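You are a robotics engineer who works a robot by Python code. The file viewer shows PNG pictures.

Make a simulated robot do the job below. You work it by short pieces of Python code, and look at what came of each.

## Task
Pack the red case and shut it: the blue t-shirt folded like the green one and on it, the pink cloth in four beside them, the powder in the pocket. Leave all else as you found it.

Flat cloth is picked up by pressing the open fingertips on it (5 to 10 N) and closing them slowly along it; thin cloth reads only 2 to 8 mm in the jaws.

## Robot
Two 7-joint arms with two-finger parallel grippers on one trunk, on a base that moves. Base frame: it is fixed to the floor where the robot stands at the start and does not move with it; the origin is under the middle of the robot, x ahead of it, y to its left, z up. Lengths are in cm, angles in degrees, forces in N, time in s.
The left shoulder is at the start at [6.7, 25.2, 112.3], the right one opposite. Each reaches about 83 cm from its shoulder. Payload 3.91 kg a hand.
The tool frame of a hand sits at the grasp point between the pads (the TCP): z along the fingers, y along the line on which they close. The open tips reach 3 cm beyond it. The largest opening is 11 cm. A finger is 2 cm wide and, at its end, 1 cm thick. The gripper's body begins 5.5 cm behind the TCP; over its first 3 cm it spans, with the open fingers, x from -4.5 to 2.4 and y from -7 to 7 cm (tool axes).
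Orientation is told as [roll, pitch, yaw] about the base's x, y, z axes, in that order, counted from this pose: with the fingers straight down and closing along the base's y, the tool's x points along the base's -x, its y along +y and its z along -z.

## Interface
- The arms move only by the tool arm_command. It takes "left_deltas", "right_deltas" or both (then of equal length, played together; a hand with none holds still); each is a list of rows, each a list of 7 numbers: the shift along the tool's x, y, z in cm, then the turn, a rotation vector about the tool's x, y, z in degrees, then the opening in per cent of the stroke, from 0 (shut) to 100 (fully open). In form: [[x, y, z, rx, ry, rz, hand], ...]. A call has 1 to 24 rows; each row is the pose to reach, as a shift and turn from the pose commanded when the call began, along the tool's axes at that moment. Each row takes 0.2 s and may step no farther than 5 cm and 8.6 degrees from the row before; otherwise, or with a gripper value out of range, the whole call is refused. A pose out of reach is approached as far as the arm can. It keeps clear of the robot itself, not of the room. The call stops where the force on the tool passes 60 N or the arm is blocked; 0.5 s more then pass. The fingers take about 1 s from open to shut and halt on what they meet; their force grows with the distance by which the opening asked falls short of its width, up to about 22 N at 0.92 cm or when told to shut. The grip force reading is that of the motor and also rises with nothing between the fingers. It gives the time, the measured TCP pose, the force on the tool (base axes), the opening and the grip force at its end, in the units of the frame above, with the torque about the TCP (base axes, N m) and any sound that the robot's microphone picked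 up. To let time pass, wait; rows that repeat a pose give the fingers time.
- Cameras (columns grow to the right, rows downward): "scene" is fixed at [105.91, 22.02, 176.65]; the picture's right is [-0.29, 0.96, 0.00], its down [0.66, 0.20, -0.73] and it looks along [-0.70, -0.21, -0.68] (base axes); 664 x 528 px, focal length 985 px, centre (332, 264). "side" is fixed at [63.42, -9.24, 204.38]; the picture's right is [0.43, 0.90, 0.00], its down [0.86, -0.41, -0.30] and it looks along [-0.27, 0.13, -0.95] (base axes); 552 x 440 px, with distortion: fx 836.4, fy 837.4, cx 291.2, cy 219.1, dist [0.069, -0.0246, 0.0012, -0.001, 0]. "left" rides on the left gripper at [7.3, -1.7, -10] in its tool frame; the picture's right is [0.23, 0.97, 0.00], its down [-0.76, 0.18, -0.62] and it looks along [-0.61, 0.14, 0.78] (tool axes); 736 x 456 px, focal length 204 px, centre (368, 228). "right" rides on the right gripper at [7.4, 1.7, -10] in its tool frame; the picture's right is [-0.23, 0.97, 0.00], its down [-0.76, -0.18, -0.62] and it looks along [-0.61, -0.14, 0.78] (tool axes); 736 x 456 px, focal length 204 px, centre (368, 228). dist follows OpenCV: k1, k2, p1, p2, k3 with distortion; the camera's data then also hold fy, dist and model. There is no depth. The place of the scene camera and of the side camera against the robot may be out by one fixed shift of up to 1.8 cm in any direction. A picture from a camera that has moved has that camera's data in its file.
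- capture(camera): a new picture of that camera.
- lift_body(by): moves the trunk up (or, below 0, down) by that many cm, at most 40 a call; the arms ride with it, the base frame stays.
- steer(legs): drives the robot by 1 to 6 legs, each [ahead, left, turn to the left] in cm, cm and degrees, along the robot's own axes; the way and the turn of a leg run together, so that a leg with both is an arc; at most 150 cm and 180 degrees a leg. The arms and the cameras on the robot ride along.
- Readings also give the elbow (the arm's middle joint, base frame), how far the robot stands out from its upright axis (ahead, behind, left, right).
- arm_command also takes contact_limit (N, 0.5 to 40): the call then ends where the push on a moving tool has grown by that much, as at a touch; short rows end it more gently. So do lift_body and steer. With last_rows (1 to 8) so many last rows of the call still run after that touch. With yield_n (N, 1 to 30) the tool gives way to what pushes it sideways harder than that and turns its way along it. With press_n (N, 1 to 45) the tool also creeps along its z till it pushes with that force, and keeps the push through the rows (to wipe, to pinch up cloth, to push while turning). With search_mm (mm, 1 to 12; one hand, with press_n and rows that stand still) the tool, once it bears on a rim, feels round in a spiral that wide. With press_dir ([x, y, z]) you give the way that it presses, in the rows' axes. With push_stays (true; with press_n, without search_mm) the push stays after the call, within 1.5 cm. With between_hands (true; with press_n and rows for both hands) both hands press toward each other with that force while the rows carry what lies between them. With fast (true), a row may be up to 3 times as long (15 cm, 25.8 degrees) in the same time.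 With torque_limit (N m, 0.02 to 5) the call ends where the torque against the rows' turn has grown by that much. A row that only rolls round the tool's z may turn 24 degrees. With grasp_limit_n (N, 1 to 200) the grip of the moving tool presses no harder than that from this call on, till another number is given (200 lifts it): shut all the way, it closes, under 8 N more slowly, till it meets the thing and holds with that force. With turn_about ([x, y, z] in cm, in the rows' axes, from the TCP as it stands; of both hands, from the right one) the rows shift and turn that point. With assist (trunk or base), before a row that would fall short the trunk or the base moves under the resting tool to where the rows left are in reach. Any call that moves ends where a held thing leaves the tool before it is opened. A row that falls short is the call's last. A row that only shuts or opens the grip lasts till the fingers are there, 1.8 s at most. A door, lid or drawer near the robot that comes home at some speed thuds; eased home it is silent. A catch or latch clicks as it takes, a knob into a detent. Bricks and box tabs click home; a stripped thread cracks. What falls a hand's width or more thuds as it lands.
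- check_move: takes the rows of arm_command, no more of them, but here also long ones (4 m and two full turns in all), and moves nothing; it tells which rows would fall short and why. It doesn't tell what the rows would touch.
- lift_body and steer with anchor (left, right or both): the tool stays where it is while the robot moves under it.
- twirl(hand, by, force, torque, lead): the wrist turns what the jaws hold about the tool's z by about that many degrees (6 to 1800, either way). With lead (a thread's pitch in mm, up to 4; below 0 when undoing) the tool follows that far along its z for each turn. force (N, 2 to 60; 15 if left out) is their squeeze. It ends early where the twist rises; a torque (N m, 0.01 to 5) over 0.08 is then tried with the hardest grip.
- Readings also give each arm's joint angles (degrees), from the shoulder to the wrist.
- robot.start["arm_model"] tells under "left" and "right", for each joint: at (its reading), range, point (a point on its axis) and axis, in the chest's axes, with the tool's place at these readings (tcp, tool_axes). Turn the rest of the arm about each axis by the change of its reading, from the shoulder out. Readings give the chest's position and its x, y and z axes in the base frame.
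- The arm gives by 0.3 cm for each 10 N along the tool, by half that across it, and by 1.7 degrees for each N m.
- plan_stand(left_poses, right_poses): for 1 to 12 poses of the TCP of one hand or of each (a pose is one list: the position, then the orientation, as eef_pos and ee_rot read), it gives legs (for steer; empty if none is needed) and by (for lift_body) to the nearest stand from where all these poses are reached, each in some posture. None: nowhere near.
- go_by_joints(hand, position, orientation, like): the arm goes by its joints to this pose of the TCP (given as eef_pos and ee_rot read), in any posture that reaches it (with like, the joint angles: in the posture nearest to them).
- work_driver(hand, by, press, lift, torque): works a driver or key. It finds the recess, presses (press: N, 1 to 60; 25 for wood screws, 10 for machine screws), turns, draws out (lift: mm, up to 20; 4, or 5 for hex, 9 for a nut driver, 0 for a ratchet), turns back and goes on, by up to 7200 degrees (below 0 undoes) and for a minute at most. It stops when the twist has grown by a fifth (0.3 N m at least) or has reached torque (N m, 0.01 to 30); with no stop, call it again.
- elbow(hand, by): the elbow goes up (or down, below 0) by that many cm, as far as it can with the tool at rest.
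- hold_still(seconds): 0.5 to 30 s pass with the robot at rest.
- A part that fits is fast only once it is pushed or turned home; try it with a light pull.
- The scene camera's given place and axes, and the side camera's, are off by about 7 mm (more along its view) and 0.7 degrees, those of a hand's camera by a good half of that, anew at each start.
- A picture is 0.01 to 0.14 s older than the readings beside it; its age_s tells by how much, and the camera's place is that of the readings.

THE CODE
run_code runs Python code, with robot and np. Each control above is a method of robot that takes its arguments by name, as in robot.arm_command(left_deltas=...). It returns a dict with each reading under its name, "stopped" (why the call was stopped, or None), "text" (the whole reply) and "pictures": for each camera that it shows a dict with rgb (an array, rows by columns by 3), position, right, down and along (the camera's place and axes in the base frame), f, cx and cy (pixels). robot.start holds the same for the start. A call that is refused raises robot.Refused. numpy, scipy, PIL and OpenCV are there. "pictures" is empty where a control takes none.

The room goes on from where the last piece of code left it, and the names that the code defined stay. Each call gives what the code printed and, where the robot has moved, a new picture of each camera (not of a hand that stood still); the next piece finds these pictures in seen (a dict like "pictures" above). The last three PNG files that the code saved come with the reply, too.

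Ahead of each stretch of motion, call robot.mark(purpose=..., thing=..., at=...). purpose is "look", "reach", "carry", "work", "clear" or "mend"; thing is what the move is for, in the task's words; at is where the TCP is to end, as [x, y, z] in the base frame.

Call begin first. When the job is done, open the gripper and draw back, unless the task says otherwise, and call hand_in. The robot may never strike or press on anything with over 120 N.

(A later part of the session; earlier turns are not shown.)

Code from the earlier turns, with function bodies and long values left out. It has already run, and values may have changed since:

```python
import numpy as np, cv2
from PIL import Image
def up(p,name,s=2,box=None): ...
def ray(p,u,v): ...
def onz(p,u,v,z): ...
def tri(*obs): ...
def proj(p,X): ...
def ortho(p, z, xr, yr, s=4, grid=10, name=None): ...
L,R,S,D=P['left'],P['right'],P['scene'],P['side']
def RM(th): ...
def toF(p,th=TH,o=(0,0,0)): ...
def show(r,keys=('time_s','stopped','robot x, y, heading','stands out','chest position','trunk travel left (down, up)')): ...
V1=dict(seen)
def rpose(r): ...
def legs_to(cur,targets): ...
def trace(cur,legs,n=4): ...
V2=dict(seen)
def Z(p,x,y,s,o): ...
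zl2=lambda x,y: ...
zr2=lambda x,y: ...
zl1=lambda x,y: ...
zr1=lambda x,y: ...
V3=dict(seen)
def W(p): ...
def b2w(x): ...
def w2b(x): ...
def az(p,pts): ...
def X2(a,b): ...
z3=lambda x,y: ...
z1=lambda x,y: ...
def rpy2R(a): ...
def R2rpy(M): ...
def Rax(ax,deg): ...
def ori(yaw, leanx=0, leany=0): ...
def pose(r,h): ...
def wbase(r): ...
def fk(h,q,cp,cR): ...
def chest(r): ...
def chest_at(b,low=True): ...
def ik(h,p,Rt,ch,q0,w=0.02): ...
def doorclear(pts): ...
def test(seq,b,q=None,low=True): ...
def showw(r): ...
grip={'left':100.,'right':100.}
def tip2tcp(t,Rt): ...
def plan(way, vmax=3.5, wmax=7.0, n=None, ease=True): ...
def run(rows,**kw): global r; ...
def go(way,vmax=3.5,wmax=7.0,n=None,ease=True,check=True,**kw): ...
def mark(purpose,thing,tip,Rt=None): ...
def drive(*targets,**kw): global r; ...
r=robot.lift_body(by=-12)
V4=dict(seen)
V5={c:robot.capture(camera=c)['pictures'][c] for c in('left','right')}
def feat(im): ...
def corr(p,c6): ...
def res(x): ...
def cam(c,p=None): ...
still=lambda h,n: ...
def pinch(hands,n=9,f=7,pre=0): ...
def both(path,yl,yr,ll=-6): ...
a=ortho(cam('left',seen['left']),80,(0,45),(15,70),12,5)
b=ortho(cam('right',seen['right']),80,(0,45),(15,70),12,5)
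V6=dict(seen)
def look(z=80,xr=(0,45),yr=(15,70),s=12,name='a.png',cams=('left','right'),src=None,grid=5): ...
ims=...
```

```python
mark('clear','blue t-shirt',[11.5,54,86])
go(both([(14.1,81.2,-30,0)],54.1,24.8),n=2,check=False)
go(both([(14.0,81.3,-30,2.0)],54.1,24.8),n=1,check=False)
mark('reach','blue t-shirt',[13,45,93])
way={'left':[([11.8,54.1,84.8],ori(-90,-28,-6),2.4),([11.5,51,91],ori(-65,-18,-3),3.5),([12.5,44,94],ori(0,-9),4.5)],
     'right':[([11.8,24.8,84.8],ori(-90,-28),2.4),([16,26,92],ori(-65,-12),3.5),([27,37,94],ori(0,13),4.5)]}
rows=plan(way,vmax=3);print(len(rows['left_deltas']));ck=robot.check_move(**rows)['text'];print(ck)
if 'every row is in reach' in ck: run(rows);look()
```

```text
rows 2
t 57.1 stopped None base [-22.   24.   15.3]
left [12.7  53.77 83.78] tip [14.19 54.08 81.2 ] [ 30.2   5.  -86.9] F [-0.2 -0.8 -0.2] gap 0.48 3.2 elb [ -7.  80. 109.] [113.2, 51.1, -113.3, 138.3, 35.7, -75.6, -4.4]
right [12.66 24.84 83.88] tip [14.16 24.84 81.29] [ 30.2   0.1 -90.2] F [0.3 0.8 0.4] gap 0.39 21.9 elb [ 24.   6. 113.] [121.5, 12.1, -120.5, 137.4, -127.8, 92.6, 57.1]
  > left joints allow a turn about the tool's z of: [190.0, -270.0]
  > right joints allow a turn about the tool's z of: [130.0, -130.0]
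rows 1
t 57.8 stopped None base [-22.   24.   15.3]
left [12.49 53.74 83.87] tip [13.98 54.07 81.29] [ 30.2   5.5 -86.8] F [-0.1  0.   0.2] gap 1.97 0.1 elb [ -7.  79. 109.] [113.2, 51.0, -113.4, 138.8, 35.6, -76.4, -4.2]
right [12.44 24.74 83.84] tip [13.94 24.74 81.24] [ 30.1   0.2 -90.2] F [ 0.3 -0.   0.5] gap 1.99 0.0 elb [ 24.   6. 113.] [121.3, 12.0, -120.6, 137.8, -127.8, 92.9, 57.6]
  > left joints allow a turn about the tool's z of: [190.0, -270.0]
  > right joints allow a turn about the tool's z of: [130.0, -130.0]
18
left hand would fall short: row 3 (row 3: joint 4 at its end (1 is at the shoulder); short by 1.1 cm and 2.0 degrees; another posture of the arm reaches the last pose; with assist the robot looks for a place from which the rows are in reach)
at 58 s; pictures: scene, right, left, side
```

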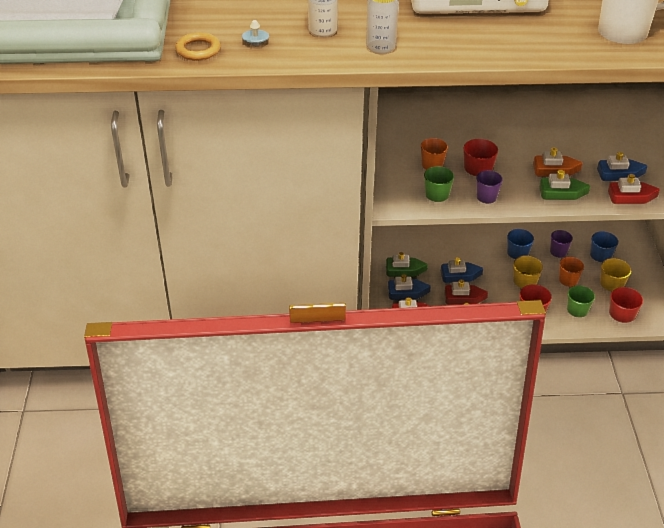

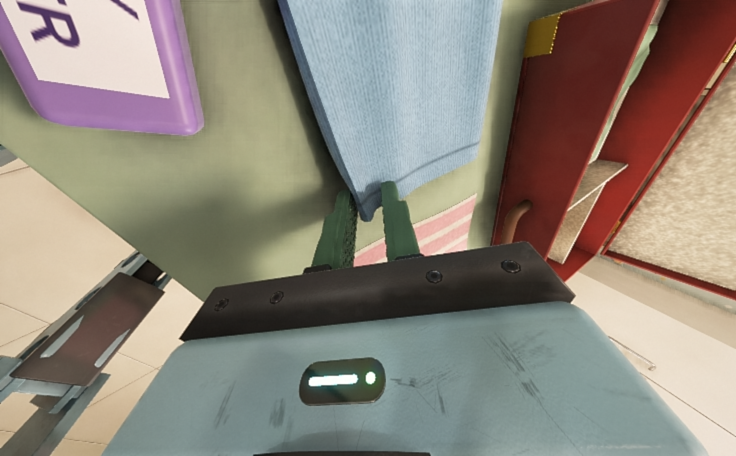

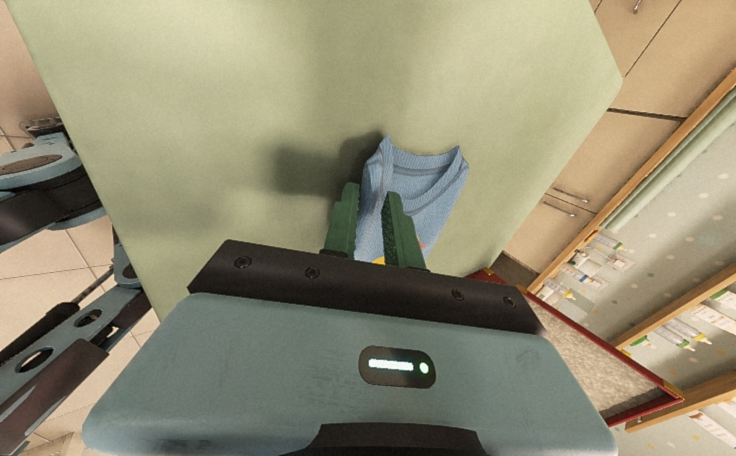

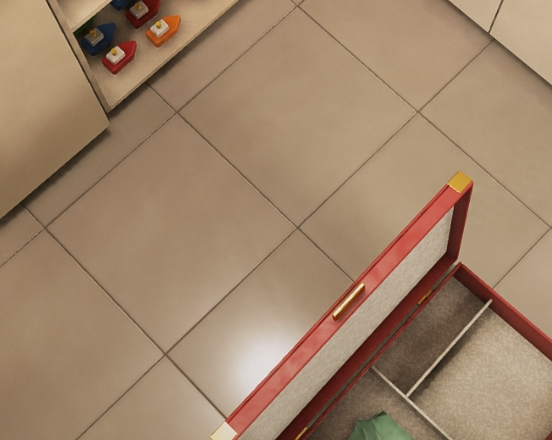

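```python
way={'left':[([12.2,54.1,84.2],ori(-90,-22,-5),2.4),([12.5,51.5,90],ori(-65,-10,-2),3.5),([13,44,94],ori(0,-8),4.5)],
     'right':[([12.2,24.8,84.2],ori(-90,-24),2.4),([16,26,91],ori(-65,-8),3.5),([27,37,94],ori(0,13),4.5)]}
rows=plan(way,vmax=3);print(len(rows['left_deltas']));ck=robot.check_move(**rows)['text'];print(ck)
if 'every row is in reach' in ck: run(rows);look()
```

```text
18
every row is in reach
t 61.9 stopped None base [-22.   24.   15.3]
left [12.6  44.06 96.97] tip [13.02 44.06 94.  ] [ 0.1 -8.  -0.2] F [-0.1  0.3  0.2] gap 4.57 0.0 elb [  1.  74. 117.] [128.3, 34.4, -93.7, 128.9, 90.1, -84.9, 78.9]
right [27.63 37.06 96.83] tip [26.93 37.04 93.91] [-0.3 13.4  0. ] F [ 0.2 -0.5  0.1] gap 4.49 0.0 elb [ 24.   7. 115.] [123.5, 10.3, -93.1, 75.1, -71.1, 92.0, -99.9]
  > left joints allow a turn about the tool's z of: [250.0, -90.0]
  > right joints allow a turn about the tool's z of: [300.0, -70.0]
at 62 s; pictures: scene, right, left, side, a.png
```

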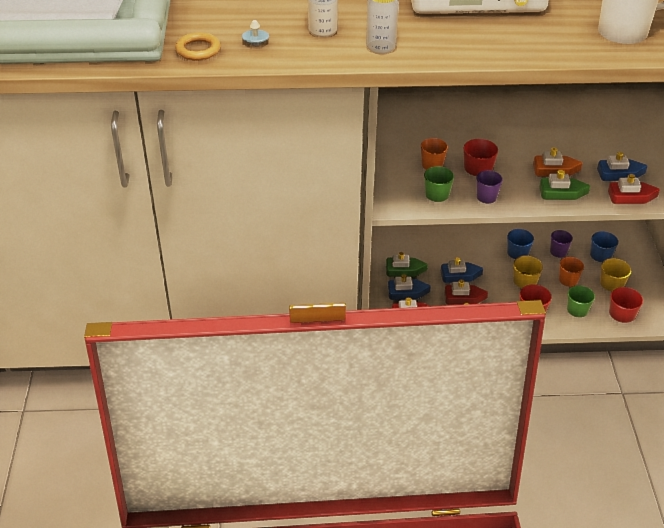

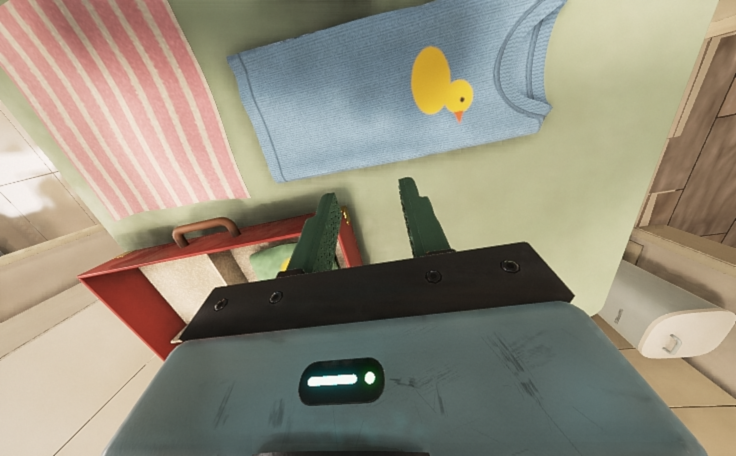

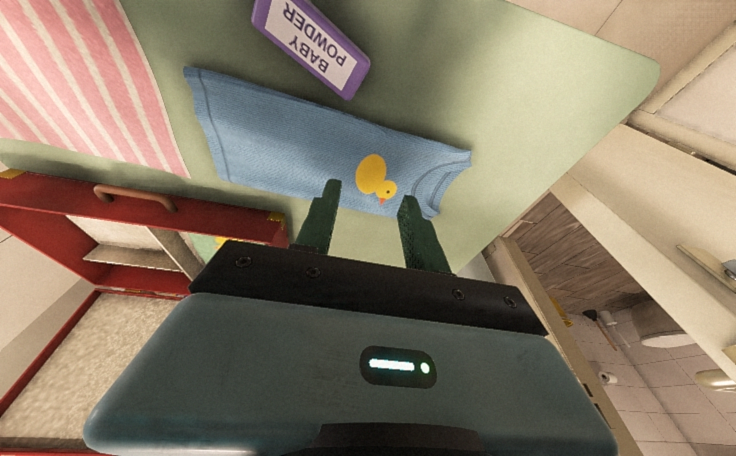

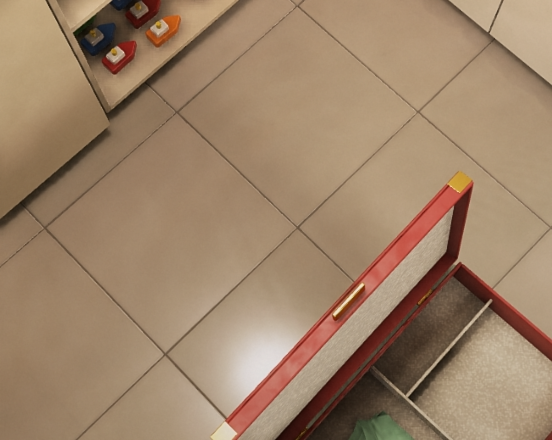

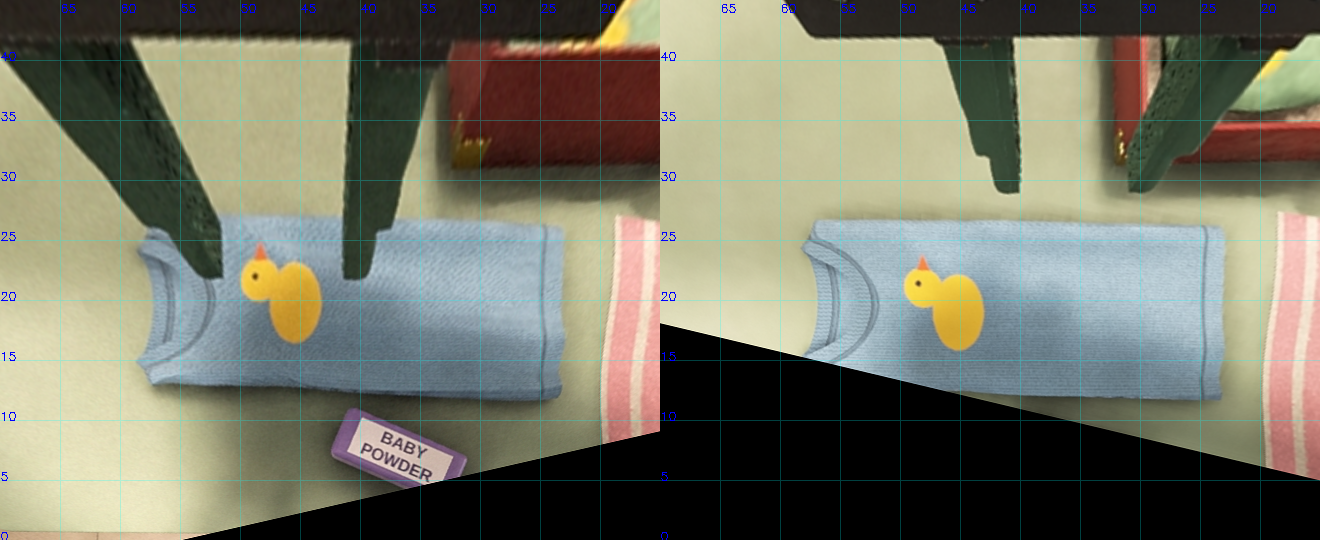

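```python
V7=dict(seen)
mark('reach','blue t-shirt',[14,40.2,80.5])
for ll,lr in[(-7,10),(-8,13),(-10,15),(-12,17)]:
    way={'left':[([13.8,41,86],ori(0,ll),4.5),([14.0,40.25,81.6],ori(0,ll),4.5)],'right':[([25.5,39.5,86],ori(0,lr),4.5),([25.0,40.0,81.6],ori(0,lr),4.5)]}
    rows=plan(way,vmax=2.8);ck=robot.check_move(**rows)['text'];print(ll,lr,ck)
    if 'every row is in reach' in ck: break
if 'every row is in reach' in ck:
    run(rows)
    run({'left_deltas':still('left',3),'right_deltas':still('right',3)},press_n=7)
    look()
```

```text
-7 10 every row is in reach
t 63.8 stopped None base [-22.   24.   15.3]
left [13.54 40.21 84.6 ] tip [13.89 40.2  81.62] [-0.3 -6.8 -0.2] F [-0.4  0.   0.4] gap 4.57 0.0 elb [  5.  70. 110.] [115.1, 25.5, -104.1, 122.3, 72.6, -77.5, 84.0]
right [25.69 40.08 84.53] tip [25.17 40.09 81.58] [ 0.3 10.   0.1] F [-0.  -0.1  0.4] gap 4.49 0.0 elb [ 23.  10. 109.] [113.9, 5.1, -100.6, 73.8, -80.7, 79.2, -97.6]
  > left joints allow a turn about the tool's z of: [260.0, -90.0]
  > right joints allow a turn about the tool's z of: [280.0, -70.0]
t 65.0 stopped None base [-22.   24.   15.3]
left [13.64 40.19 83.88] tip [14.   40.17 80.9 ] [-0.3 -6.8 -0.2] F [-0.2 -0.2  0.4] gap 4.49 0.1 elb [  5.  70. 110.] [114.3, 25.3, -104.5, 121.8, 71.7, -77.1, 83.9]
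right [25.55 40.08 83.75] tip [25.03 40.1  80.8 ] [ 0.3 10.   0.1] F [ 0.2 -0.3  0.4] gap 4.49 0.0 elb [ 23.  10. 109.] [113.2, 5.0, -101.0, 73.6, -81.2, 78.7, -97.6]
  > left joints allow a turn about the tool's z of: [260.0, -110.0]
  > right joints allow a turn about the tool's z of: [280.0, -70.0]
at 65 s; pictures: scene, right, left, side, a.png
```

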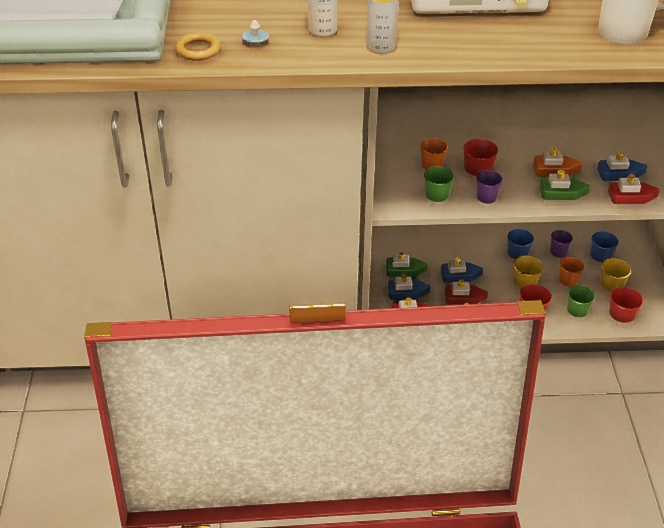

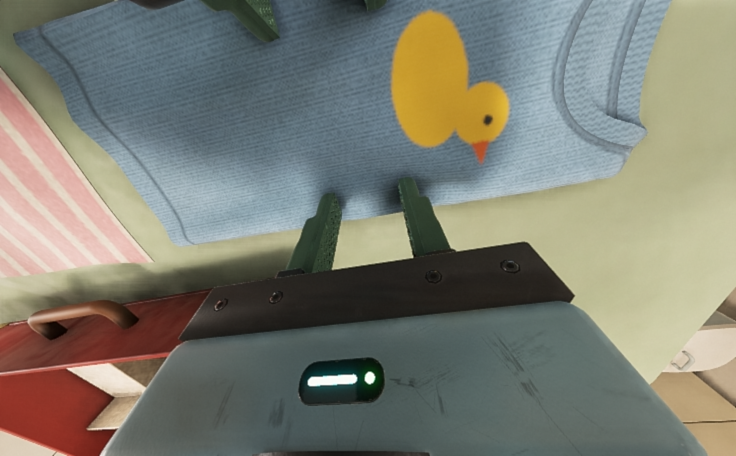

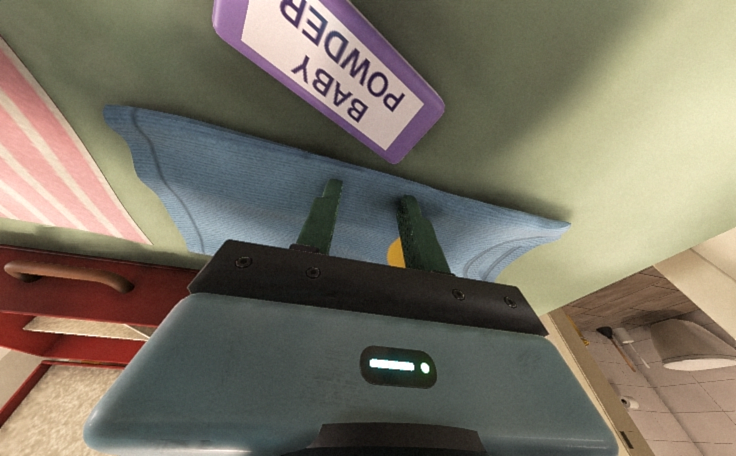

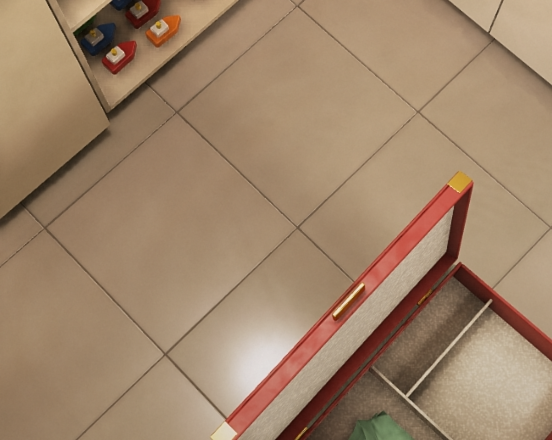

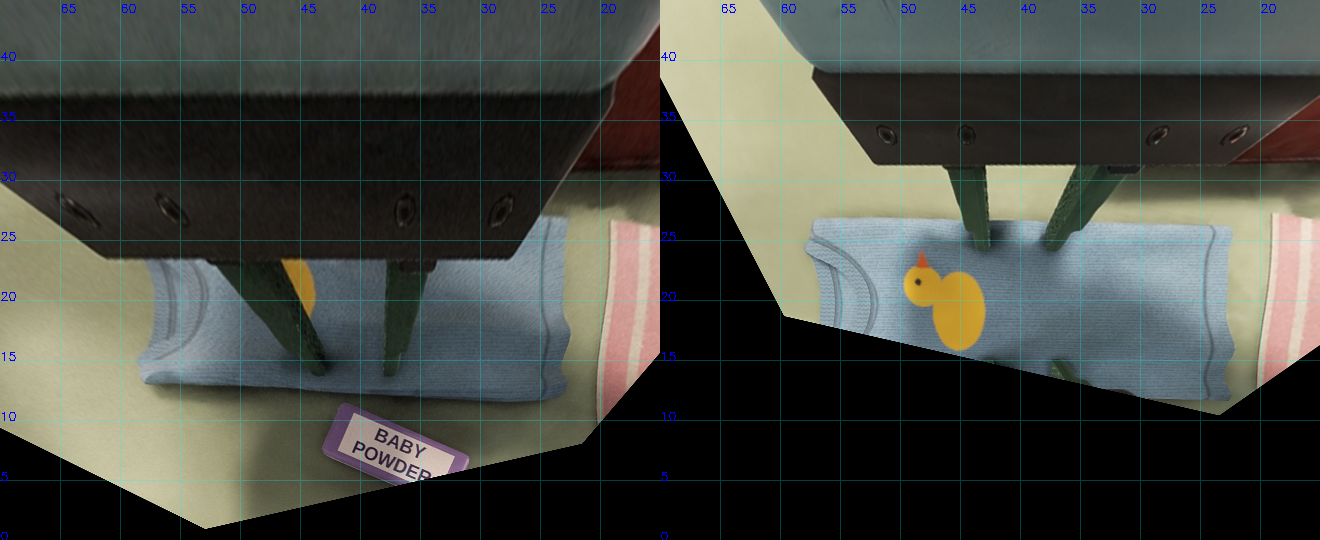

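```python
def pinch(hands,f=8,pre=0,steps=4):
    rows={h+'_deltas':still(h,pre)+[[0,0,0,0,0,0,float(g)] for g in np.linspace(grip[h],1.5/11*100,steps)[1:]]+[[0,0,0,0,0,0,0]]*2 for h in hands}
    return run(rows,press_n=f)
mark('work','blue t-shirt',[14,40.2,80.3])
run({'left_deltas':still('left',4),'right_deltas':still('right',4)},press_n=8)
if min(r['left_force'][2],r['right_force'][2])>5: pinch(['left','right'])
```

```text
t 66.3 stopped None base [-22.   24.   15.3]
left [13.72 40.17 83.16] tip [14.08 40.16 80.18] [-0.2 -6.9 -0.3] F [-1.5  1.6  8.2] gap 4.47 0.1 elb [  5.  69. 109.] [113.5, 25.1, -105.0, 121.0, 70.7, -76.7, 83.7]
right [25.39 40.12 83.34] tip [24.88 40.13 80.38] [0.3 9.8 0.1] F [ 1.9 -1.   7. ] gap 4.49 0.0 elb [ 23.  10. 109.] [112.8, 4.9, -101.2, 73.5, -81.7, 78.2, -97.4]
  > left joints allow a turn about the tool's z of: [260.0, -110.0]
  > right joints allow a turn about the tool's z of: [280.0, -70.0]
t 67.8 stopped None base [-22.   24.   15.3]
left [13.78 40.16 83.17] tip [14.15 40.15 80.19] [-0.1 -7.1 -0.1] F [-1.   1.   8.2] gap 0.58 22.3 elb [  5.  69. 109.] [113.4, 25.0, -104.9, 120.9, 70.5, -76.8, 83.9]
right [25.32 40.13 83.33] tip [24.83 40.16 80.37] [0.5 9.5 0. ] F [ 1.  -0.8  8.5] gap 0.48 21.5 elb [ 23.  10. 109.] [112.8, 5.0, -101.2, 74.0, -82.0, 77.9, -96.9]
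  > left joints allow a turn about the tool's z of: [260.0, -110.0]
  > right joints allow a turn about the tool's z of: [280.0, -70.0]
at 68 s; pictures: scene, right, left, side
```

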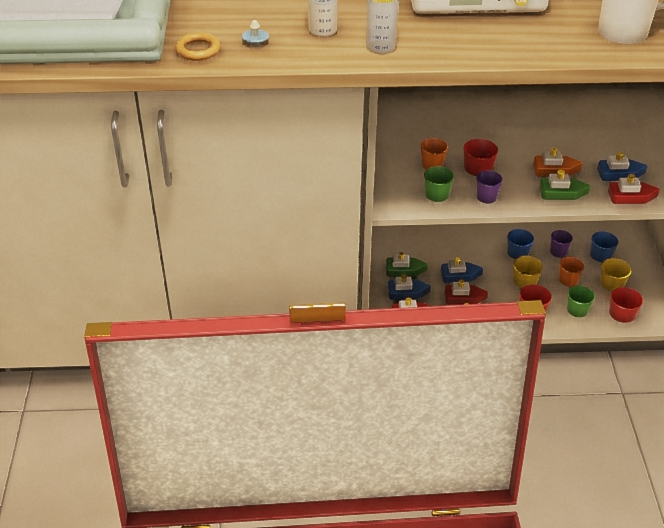

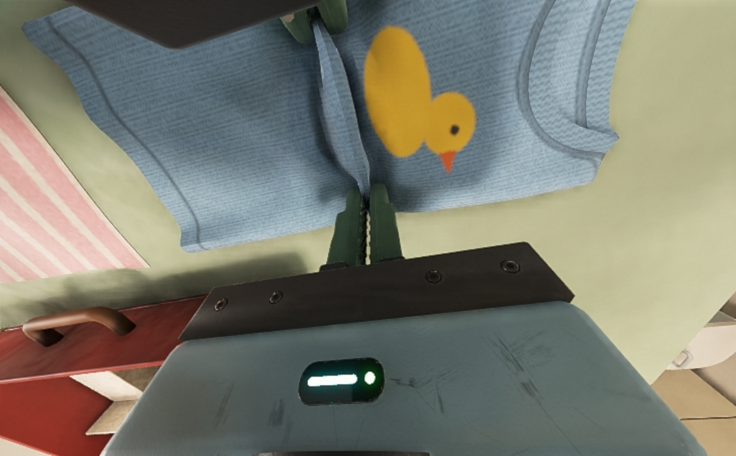

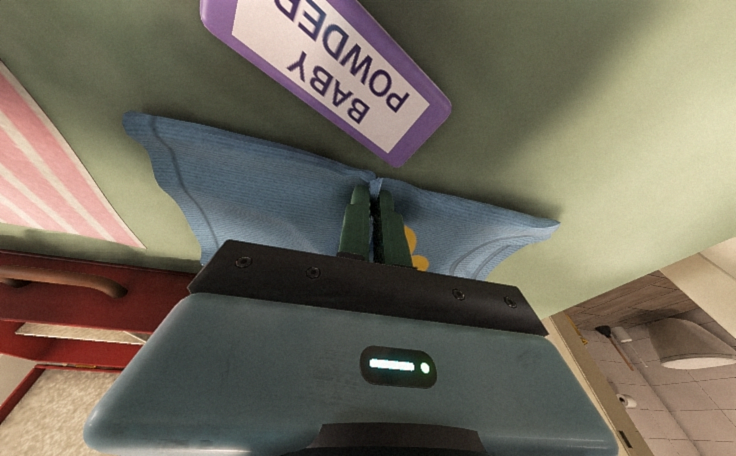

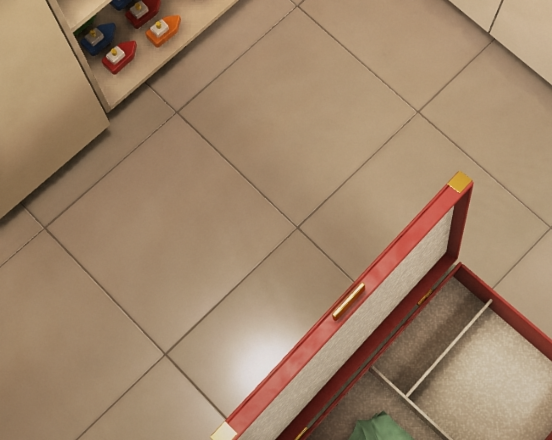

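```python
b=(-22,24,15.3)
def toRob(p,b): return toF(p,np.radians(b[2]),(b[0],b[1],0))
r6=toRob(cam('right',V6['right']),b);r5=toRob(cam('right',V5['right']),b);l5=toRob(cam('left',V5['left']),b)
X,e=tri((S,362,166),(r5,95,410));print('zero',X,e)
cp=np.array(robot.start['chest position']);cx=np.array(robot.start['chest axes'][0]);print('front plane',(X-cp)@cx)
def onplane(p,u,v,X,n):
    o,d=ray(p,u,v);return (o+d*((X-o)@n)/(d@n)).round(1)
for q in[(305,222),(400,238),(480,250),(300,95)]: print(onplane(S,*q,X,cx))
print('left knee',tri((r5,185,170),(l5,195,207)),'toe',onz(r5,215,155,2).round(1),onz(D,268,250,2).round(1))
up(V5['right'],'a.png',4,(60,130,300,330));up(V5['left'],'b.png',4,(0,160,240,360))
ims=[ortho(cam(c,p),86.4,(25,65),(-15,38),12,5) for c,p in(('right',V4['right']),('right',V2['right']),('left',V3['left']),('right',V6['right']))]
Image.fromarray(np.vstack([np.hstack(ims[:2]),np.hstack(ims[2:])])).save('c.png')
```

```text
zero [ 9.13 -2.86 99.96] [0.2, 0.2]
front plane 9.955198000000005
[ -2.6 -14.9  77.9]
[-2.1  0.2 78.9]
[-1.3 12.2 80.3]
[ 16.8  -8.5 114.4]
left knee (array([ 6.25, 12.66, 60.96]), [2.69, 2.69]) toe [-37.8  14.1   2. ] [9.9 9.9 2. ]
at 68 s; pictures: a.png, b.png, c.png
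```

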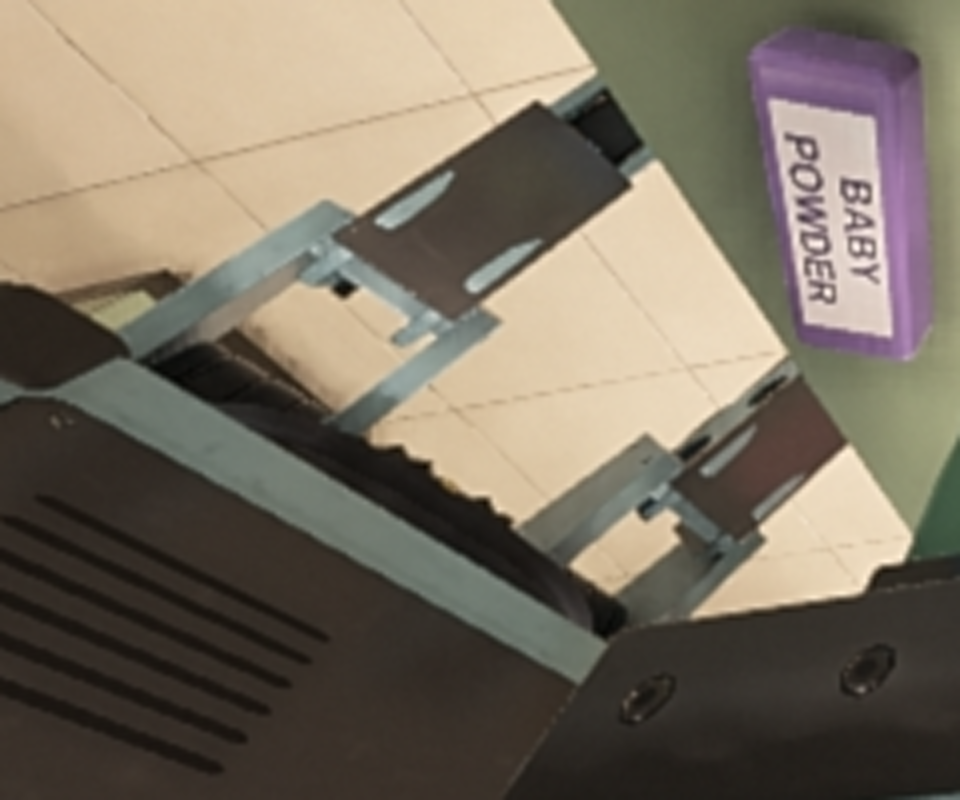

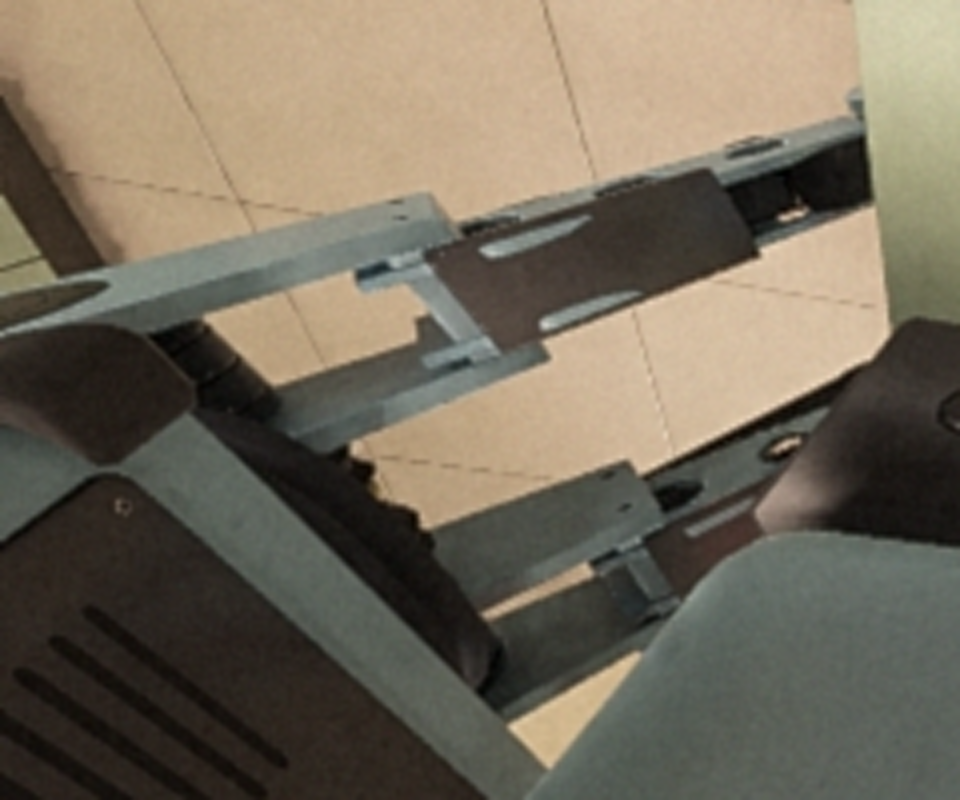

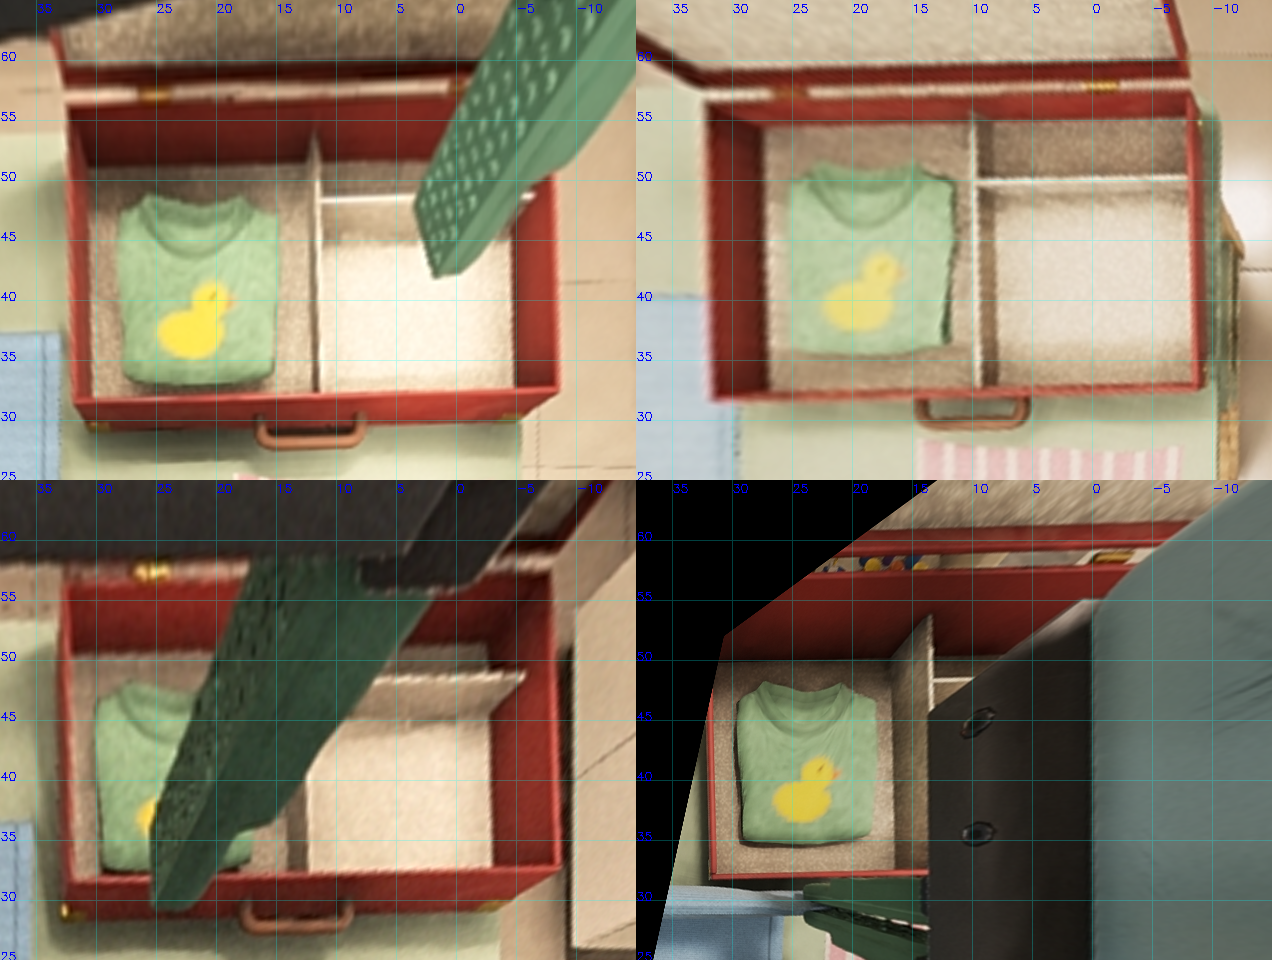

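```python
pl,Rl=pose(r,'left');pr,Rr=pose(r,'right');tl=pl+3*Rl[:,2];tr=pr+3*Rr[:,2]
tl[2]=tr[2]=80.3
mark('carry','blue t-shirt',[14,40,104.5])
go({'left':[(tl+[-.1,0,3],Rl,0),(tl+[-.1,0,24.2],Rl,0)],'right':[(tr+[.1,0,3],Rr,0),(tr+[.1,0,24.2],Rr,0)]},vmax=1.8)
```

```text
rows 16
check: every row is in reach
t 71.5 stopped None base [-22.   24.   15.3]
left [ 13.77  40.22 107.07] tip [ 14.14  40.21 104.09] [-0.2 -7.   0. ] F [-0.1  0.  -0.4] gap 0.56 22.1 elb [  3.  70. 122.] [136.2, 26.5, -83.4, 118.8, 104.6, -93.1, 78.3]
right [ 25.56  40.2  107.1 ] tip [ 25.05  40.2  104.14] [0.1 9.7 0. ] F [-0.2 -0.3 -0.3] gap 0.48 22.0 elb [ 22.  10. 121.] [133.5, 4.6, -88.9, 70.7, -66.4, 98.3, -96.1]
  > left joints allow a turn about the tool's z of: [250.0, -100.0]
  > right joints allow a turn about the tool's z of: [290.0, -80.0]
at 72 s; pictures: scene, right, left, side
```

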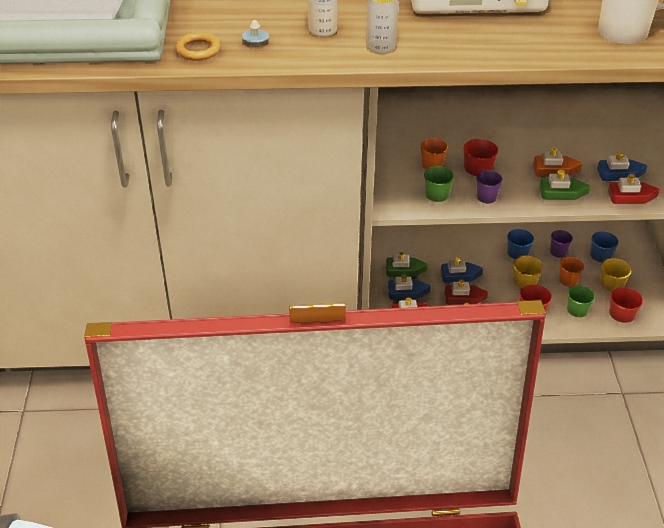

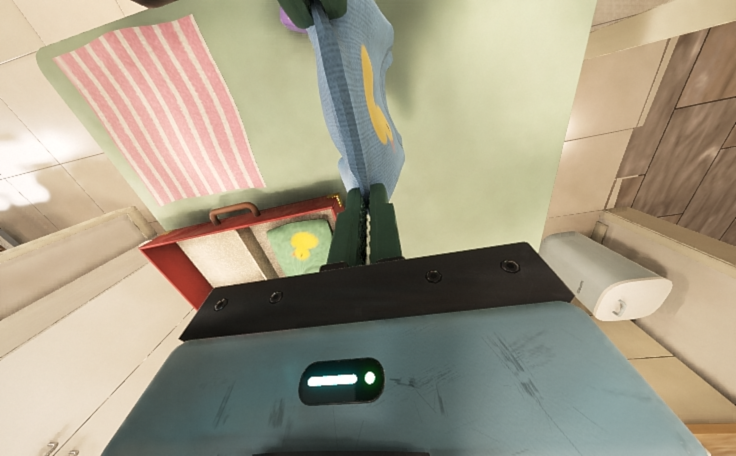

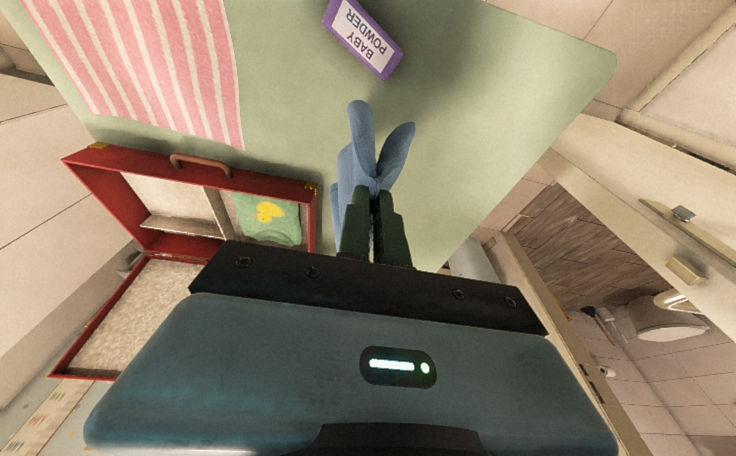

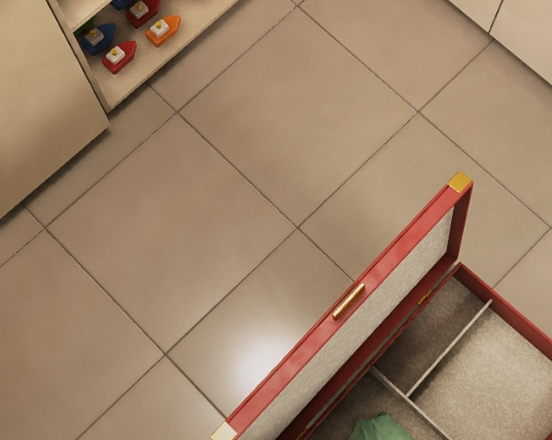

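```python
V8=dict(seen)
up(V8['left'],'a.png',7,(300,80,450,260));up(V8['right'],'b.png',5,(270,0,450,230))
# green duck's eye from several views
def findpx(p,X,rad=14,s=8,name=None):
    uv=proj(p,X);u,v=int(uv[0]),int(uv[1]);im=p['rgb'][max(v-rad,0):v+rad,max(u-rad,0):u+rad].astype(float)
    m=(im[...,0]>im[...,2]+70)&(im[...,1]>im[...,2]+60)&(im[...,0]>im[...,1]-8)
    ys,xs=np.nonzero(m);return xs.mean()+max(u-rad,0),ys.mean()+max(v-rad,0)
ob=[]
for c,p,rad in(('right',V2['right'],14),('right',V4['right'],18),('right',V6['right'],45),('left',V8['left'],20),('right',V8['right'],20),('left',V4['left'],24)):
    q=cam(c,p);ob.append((q,*findpx(q,[41,21.3,81.5],rad)))
print(tri(*ob))
```

```text
(array([40.6 , 21.77, 81.76]), [0.02, 0.16, 0.28, 0.07, 0.09, 0.04])
at 72 s; pictures: a.png, b.png
```

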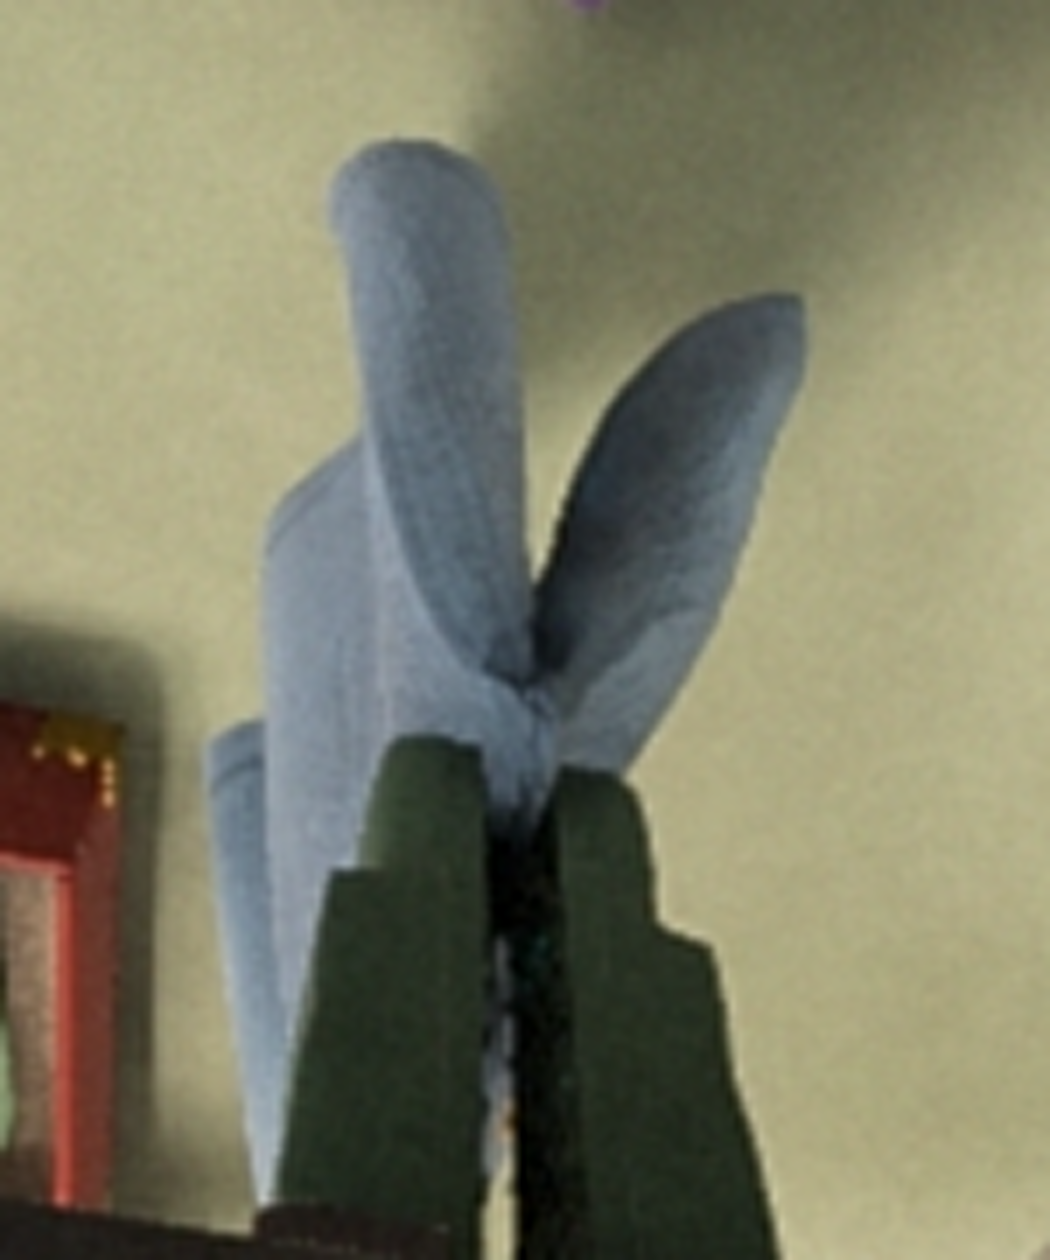

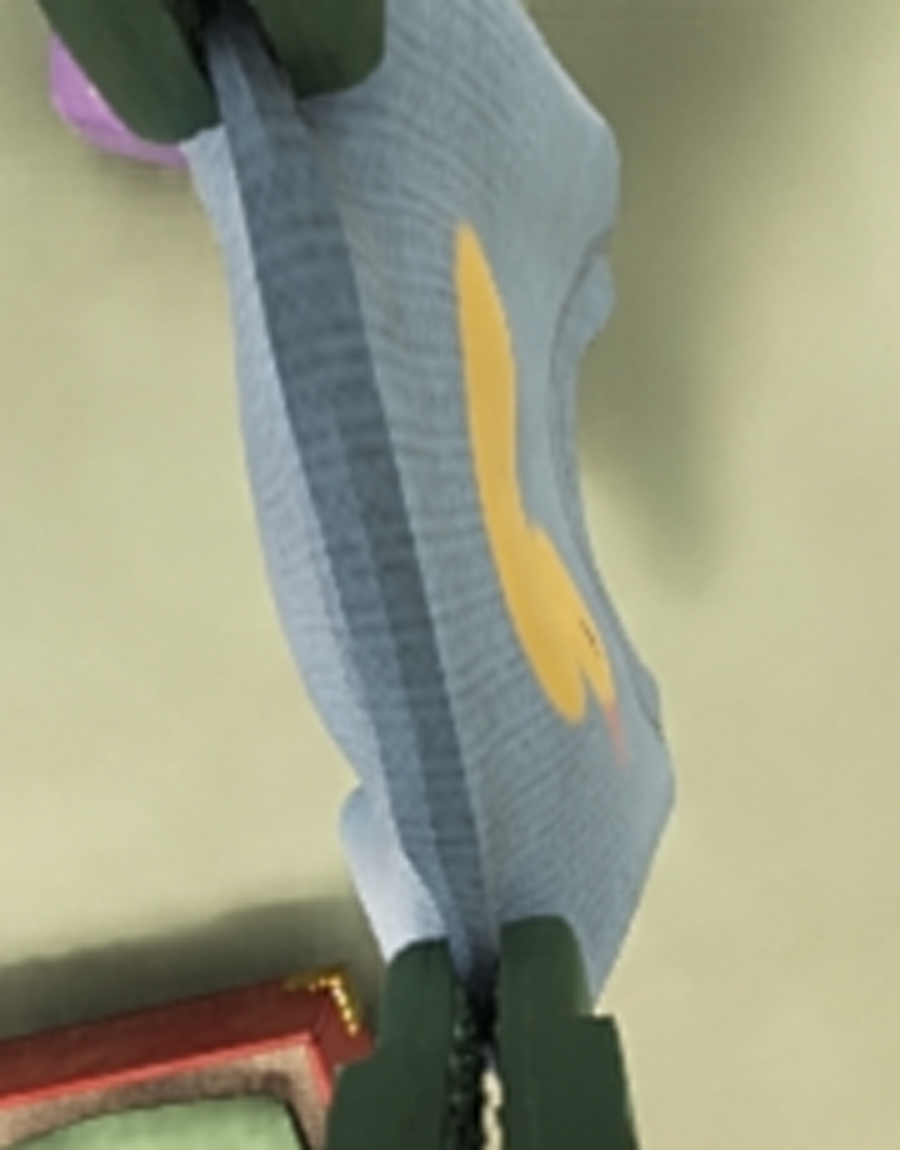

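```python
mid=(tl+tr)/2;Rl0,Rr0=pose(r,'left')[1],pose(r,'right')[1]
dl=(pose(r,'left')[0]+3*Rl0[:,2]);dr=(pose(r,'right')[0]+3*Rr0[:,2]);mid=(dl+dr)/2;dl=dl-mid;dr=dr-mid;dl[2]=dr[2]=0
def pair(path):
    w={'left':[],'right':[]}
    for c,yaw,tilt,g in path:
        M=Rax([0,1,0],tilt)@Rax([0,0,1],yaw)
        w['left'].append((np.array(c)+M@dl,M@Rl0,g));w['right'].append((np.array(c)+M@dr,M@Rr0,g))
    return w
mark('carry','blue t-shirt',[47,26.8,103])
drive((-13,22,0))
c0=(pose(r,'left')[0]+3*pose(r,'left')[1][:,2]+pose(r,'right')[0]+3*pose(r,'right')[1][:,2])/2;print(c0)
way=pair([(c0*.75+.25*np.array([47,21.6,104]),-34,-2,0),(c0*.5+.5*np.array([47,21.6,104]),-52,-6,0),(c0*.25+.75*np.array([47,21.6,104]),-70,-12,0),([47,21.6,103.5],-87,-20,0)])
rows=plan(way,vmax=2.2,wmax=5.5);print(len(rows['left_deltas']));ck=robot.check_move(**rows)['text'];print(ck)
if 'every row is in reach' in ck: run(rows)
```

```text
t 73.5 stopped None base [-13.   22.    0.2]
left [ 25.75  28.17 107.18] tip [ 26.09  28.06 104.2 ] [ -0.3  -6.7 -15.2] F [0.  0.3 0. ] gap 0.54 21.7 elb [ 23.  59. 122.] [136.2, 26.4, -83.4, 118.5, 104.9, -93.2, 78.2]
right [ 37.05  25.04 107.12] tip [ 36.57  25.18 104.16] [  0.1   9.7 -15.3] F [-0.1 -0.1  0.1] gap 0.46 22.2 elb [ 26.  -3. 121.] [133.5, 4.6, -88.9, 70.7, -66.4, 98.3, -96.2]
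[ 31.32526708  26.61819467 104.1817115 ]
16
every row is in reach
t 77.2 stopped None base [-13.   22.    0.2]
left [ 45.77  27.37 106.14] tip [ 46.81  26.99 103.35] [ 20.2  -7.7 -89.7] F [-0.3  0.   0.2] gap 0.51 22.5 elb [ 25.  57. 119.] [129.3, 21.3, -85.7, 87.9, 84.3, -84.1, -21.0]
right [ 46.29  15.63 106.33] tip [ 47.28  16.14 103.54] [ 20.3   8.  -83.6] F [ 0.3 -0.5  0.1] gap 0.44 21.8 elb [ 24. -14. 122.] [137.6, 23.5, -97.6, 87.5, -85.3, 73.8, -30.2]
  > left joints allow a turn about the tool's z of: [150.0, -190.0]
  > right joints allow a turn about the tool's z of: [200.0, -140.0]
at 77 s; pictures: scene, right, left, side
```

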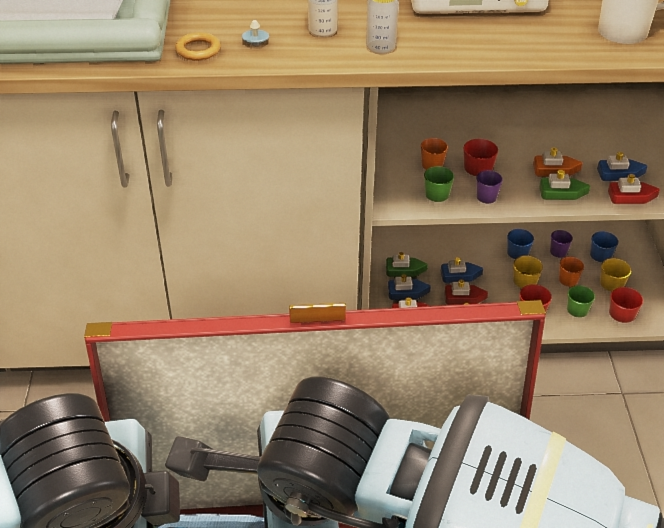

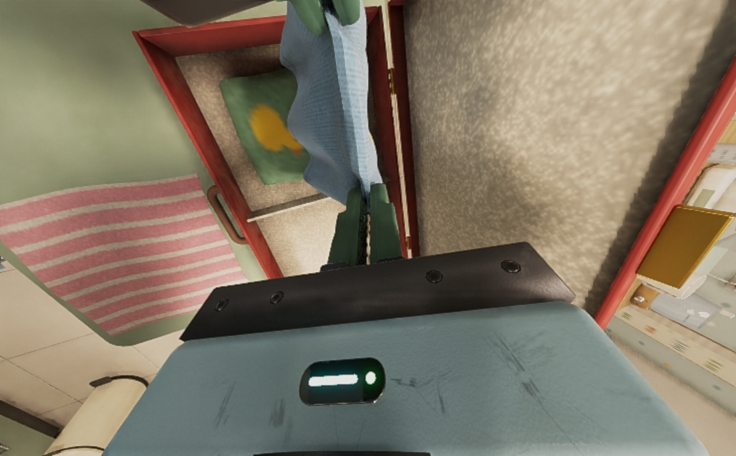

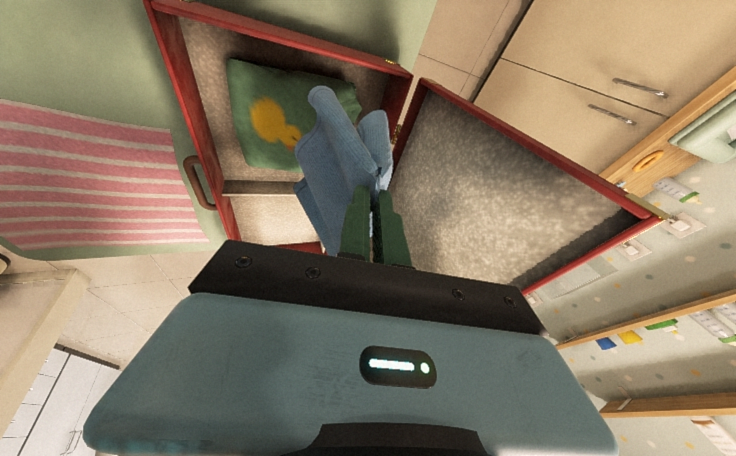

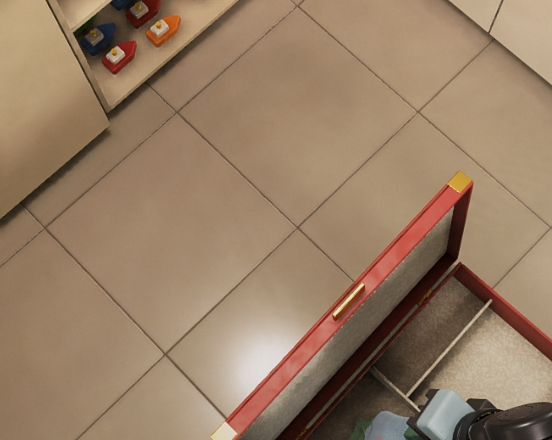

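```python
V9=dict(seen)
ims=[ortho(cam(c,V9[c]),88.8,(35,62),(5,38),18,5) for c in('left','right','side')]
Image.fromarray(np.hstack(ims)).save('a.png')
up(V9['left'],'b.png',6,(270,60,430,270));up(V9['side'],'c.png',6,(330,360,490,440))
l9,r9=cam('left',V9['left']),cam('right',V9['right']);Sw,Dw=W(S),W(D)
print('lid top corner +y',tri((l9,661,219),(Sw,86,337),(cam('left',L),2,281),(cam('right',R),385.5,263)))
print('lid top corner -y',tri((Sw,545,313),(Dw,472.5,182),(cam('left',L),413,244),(cam('left',V1['left']),60+625/4,40+150/4),(cam('right',V1['right']),290+1055/5,30+105/5)))
print('lid hinge corner +y',tri((l9,422,78),(cam('right',V2['right']),270+425/5,40+1018/5),(cam('left',V2['left']),110+380/5,50+902/5)))
print('latch',tri((r9,677,206),(Sw,290,322)),tri((r9,731,213),(Sw,290,306)))
```

```text
lid top corner +y (array([ 61.2 ,  33.  , 111.98]), [0.2, 0.67, 0.64, 0.29])
lid top corner -y (array([ 61.81,  -8.24, 112.5 ]), [0.85, 1.06, 0.45, 0.42, 0.48])
lid hinge corner +y (array([57.7 , 32.86, 86.91]), [0.16, 0.07, 0.19])
latch (array([ 62.5 ,  14.91, 112.22]), [0.42, 0.42]) (array([ 63.17,  14.85, 113.62]), [0.41, 0.41])
at 77 s; pictures: a.png, b.png, c.png
```

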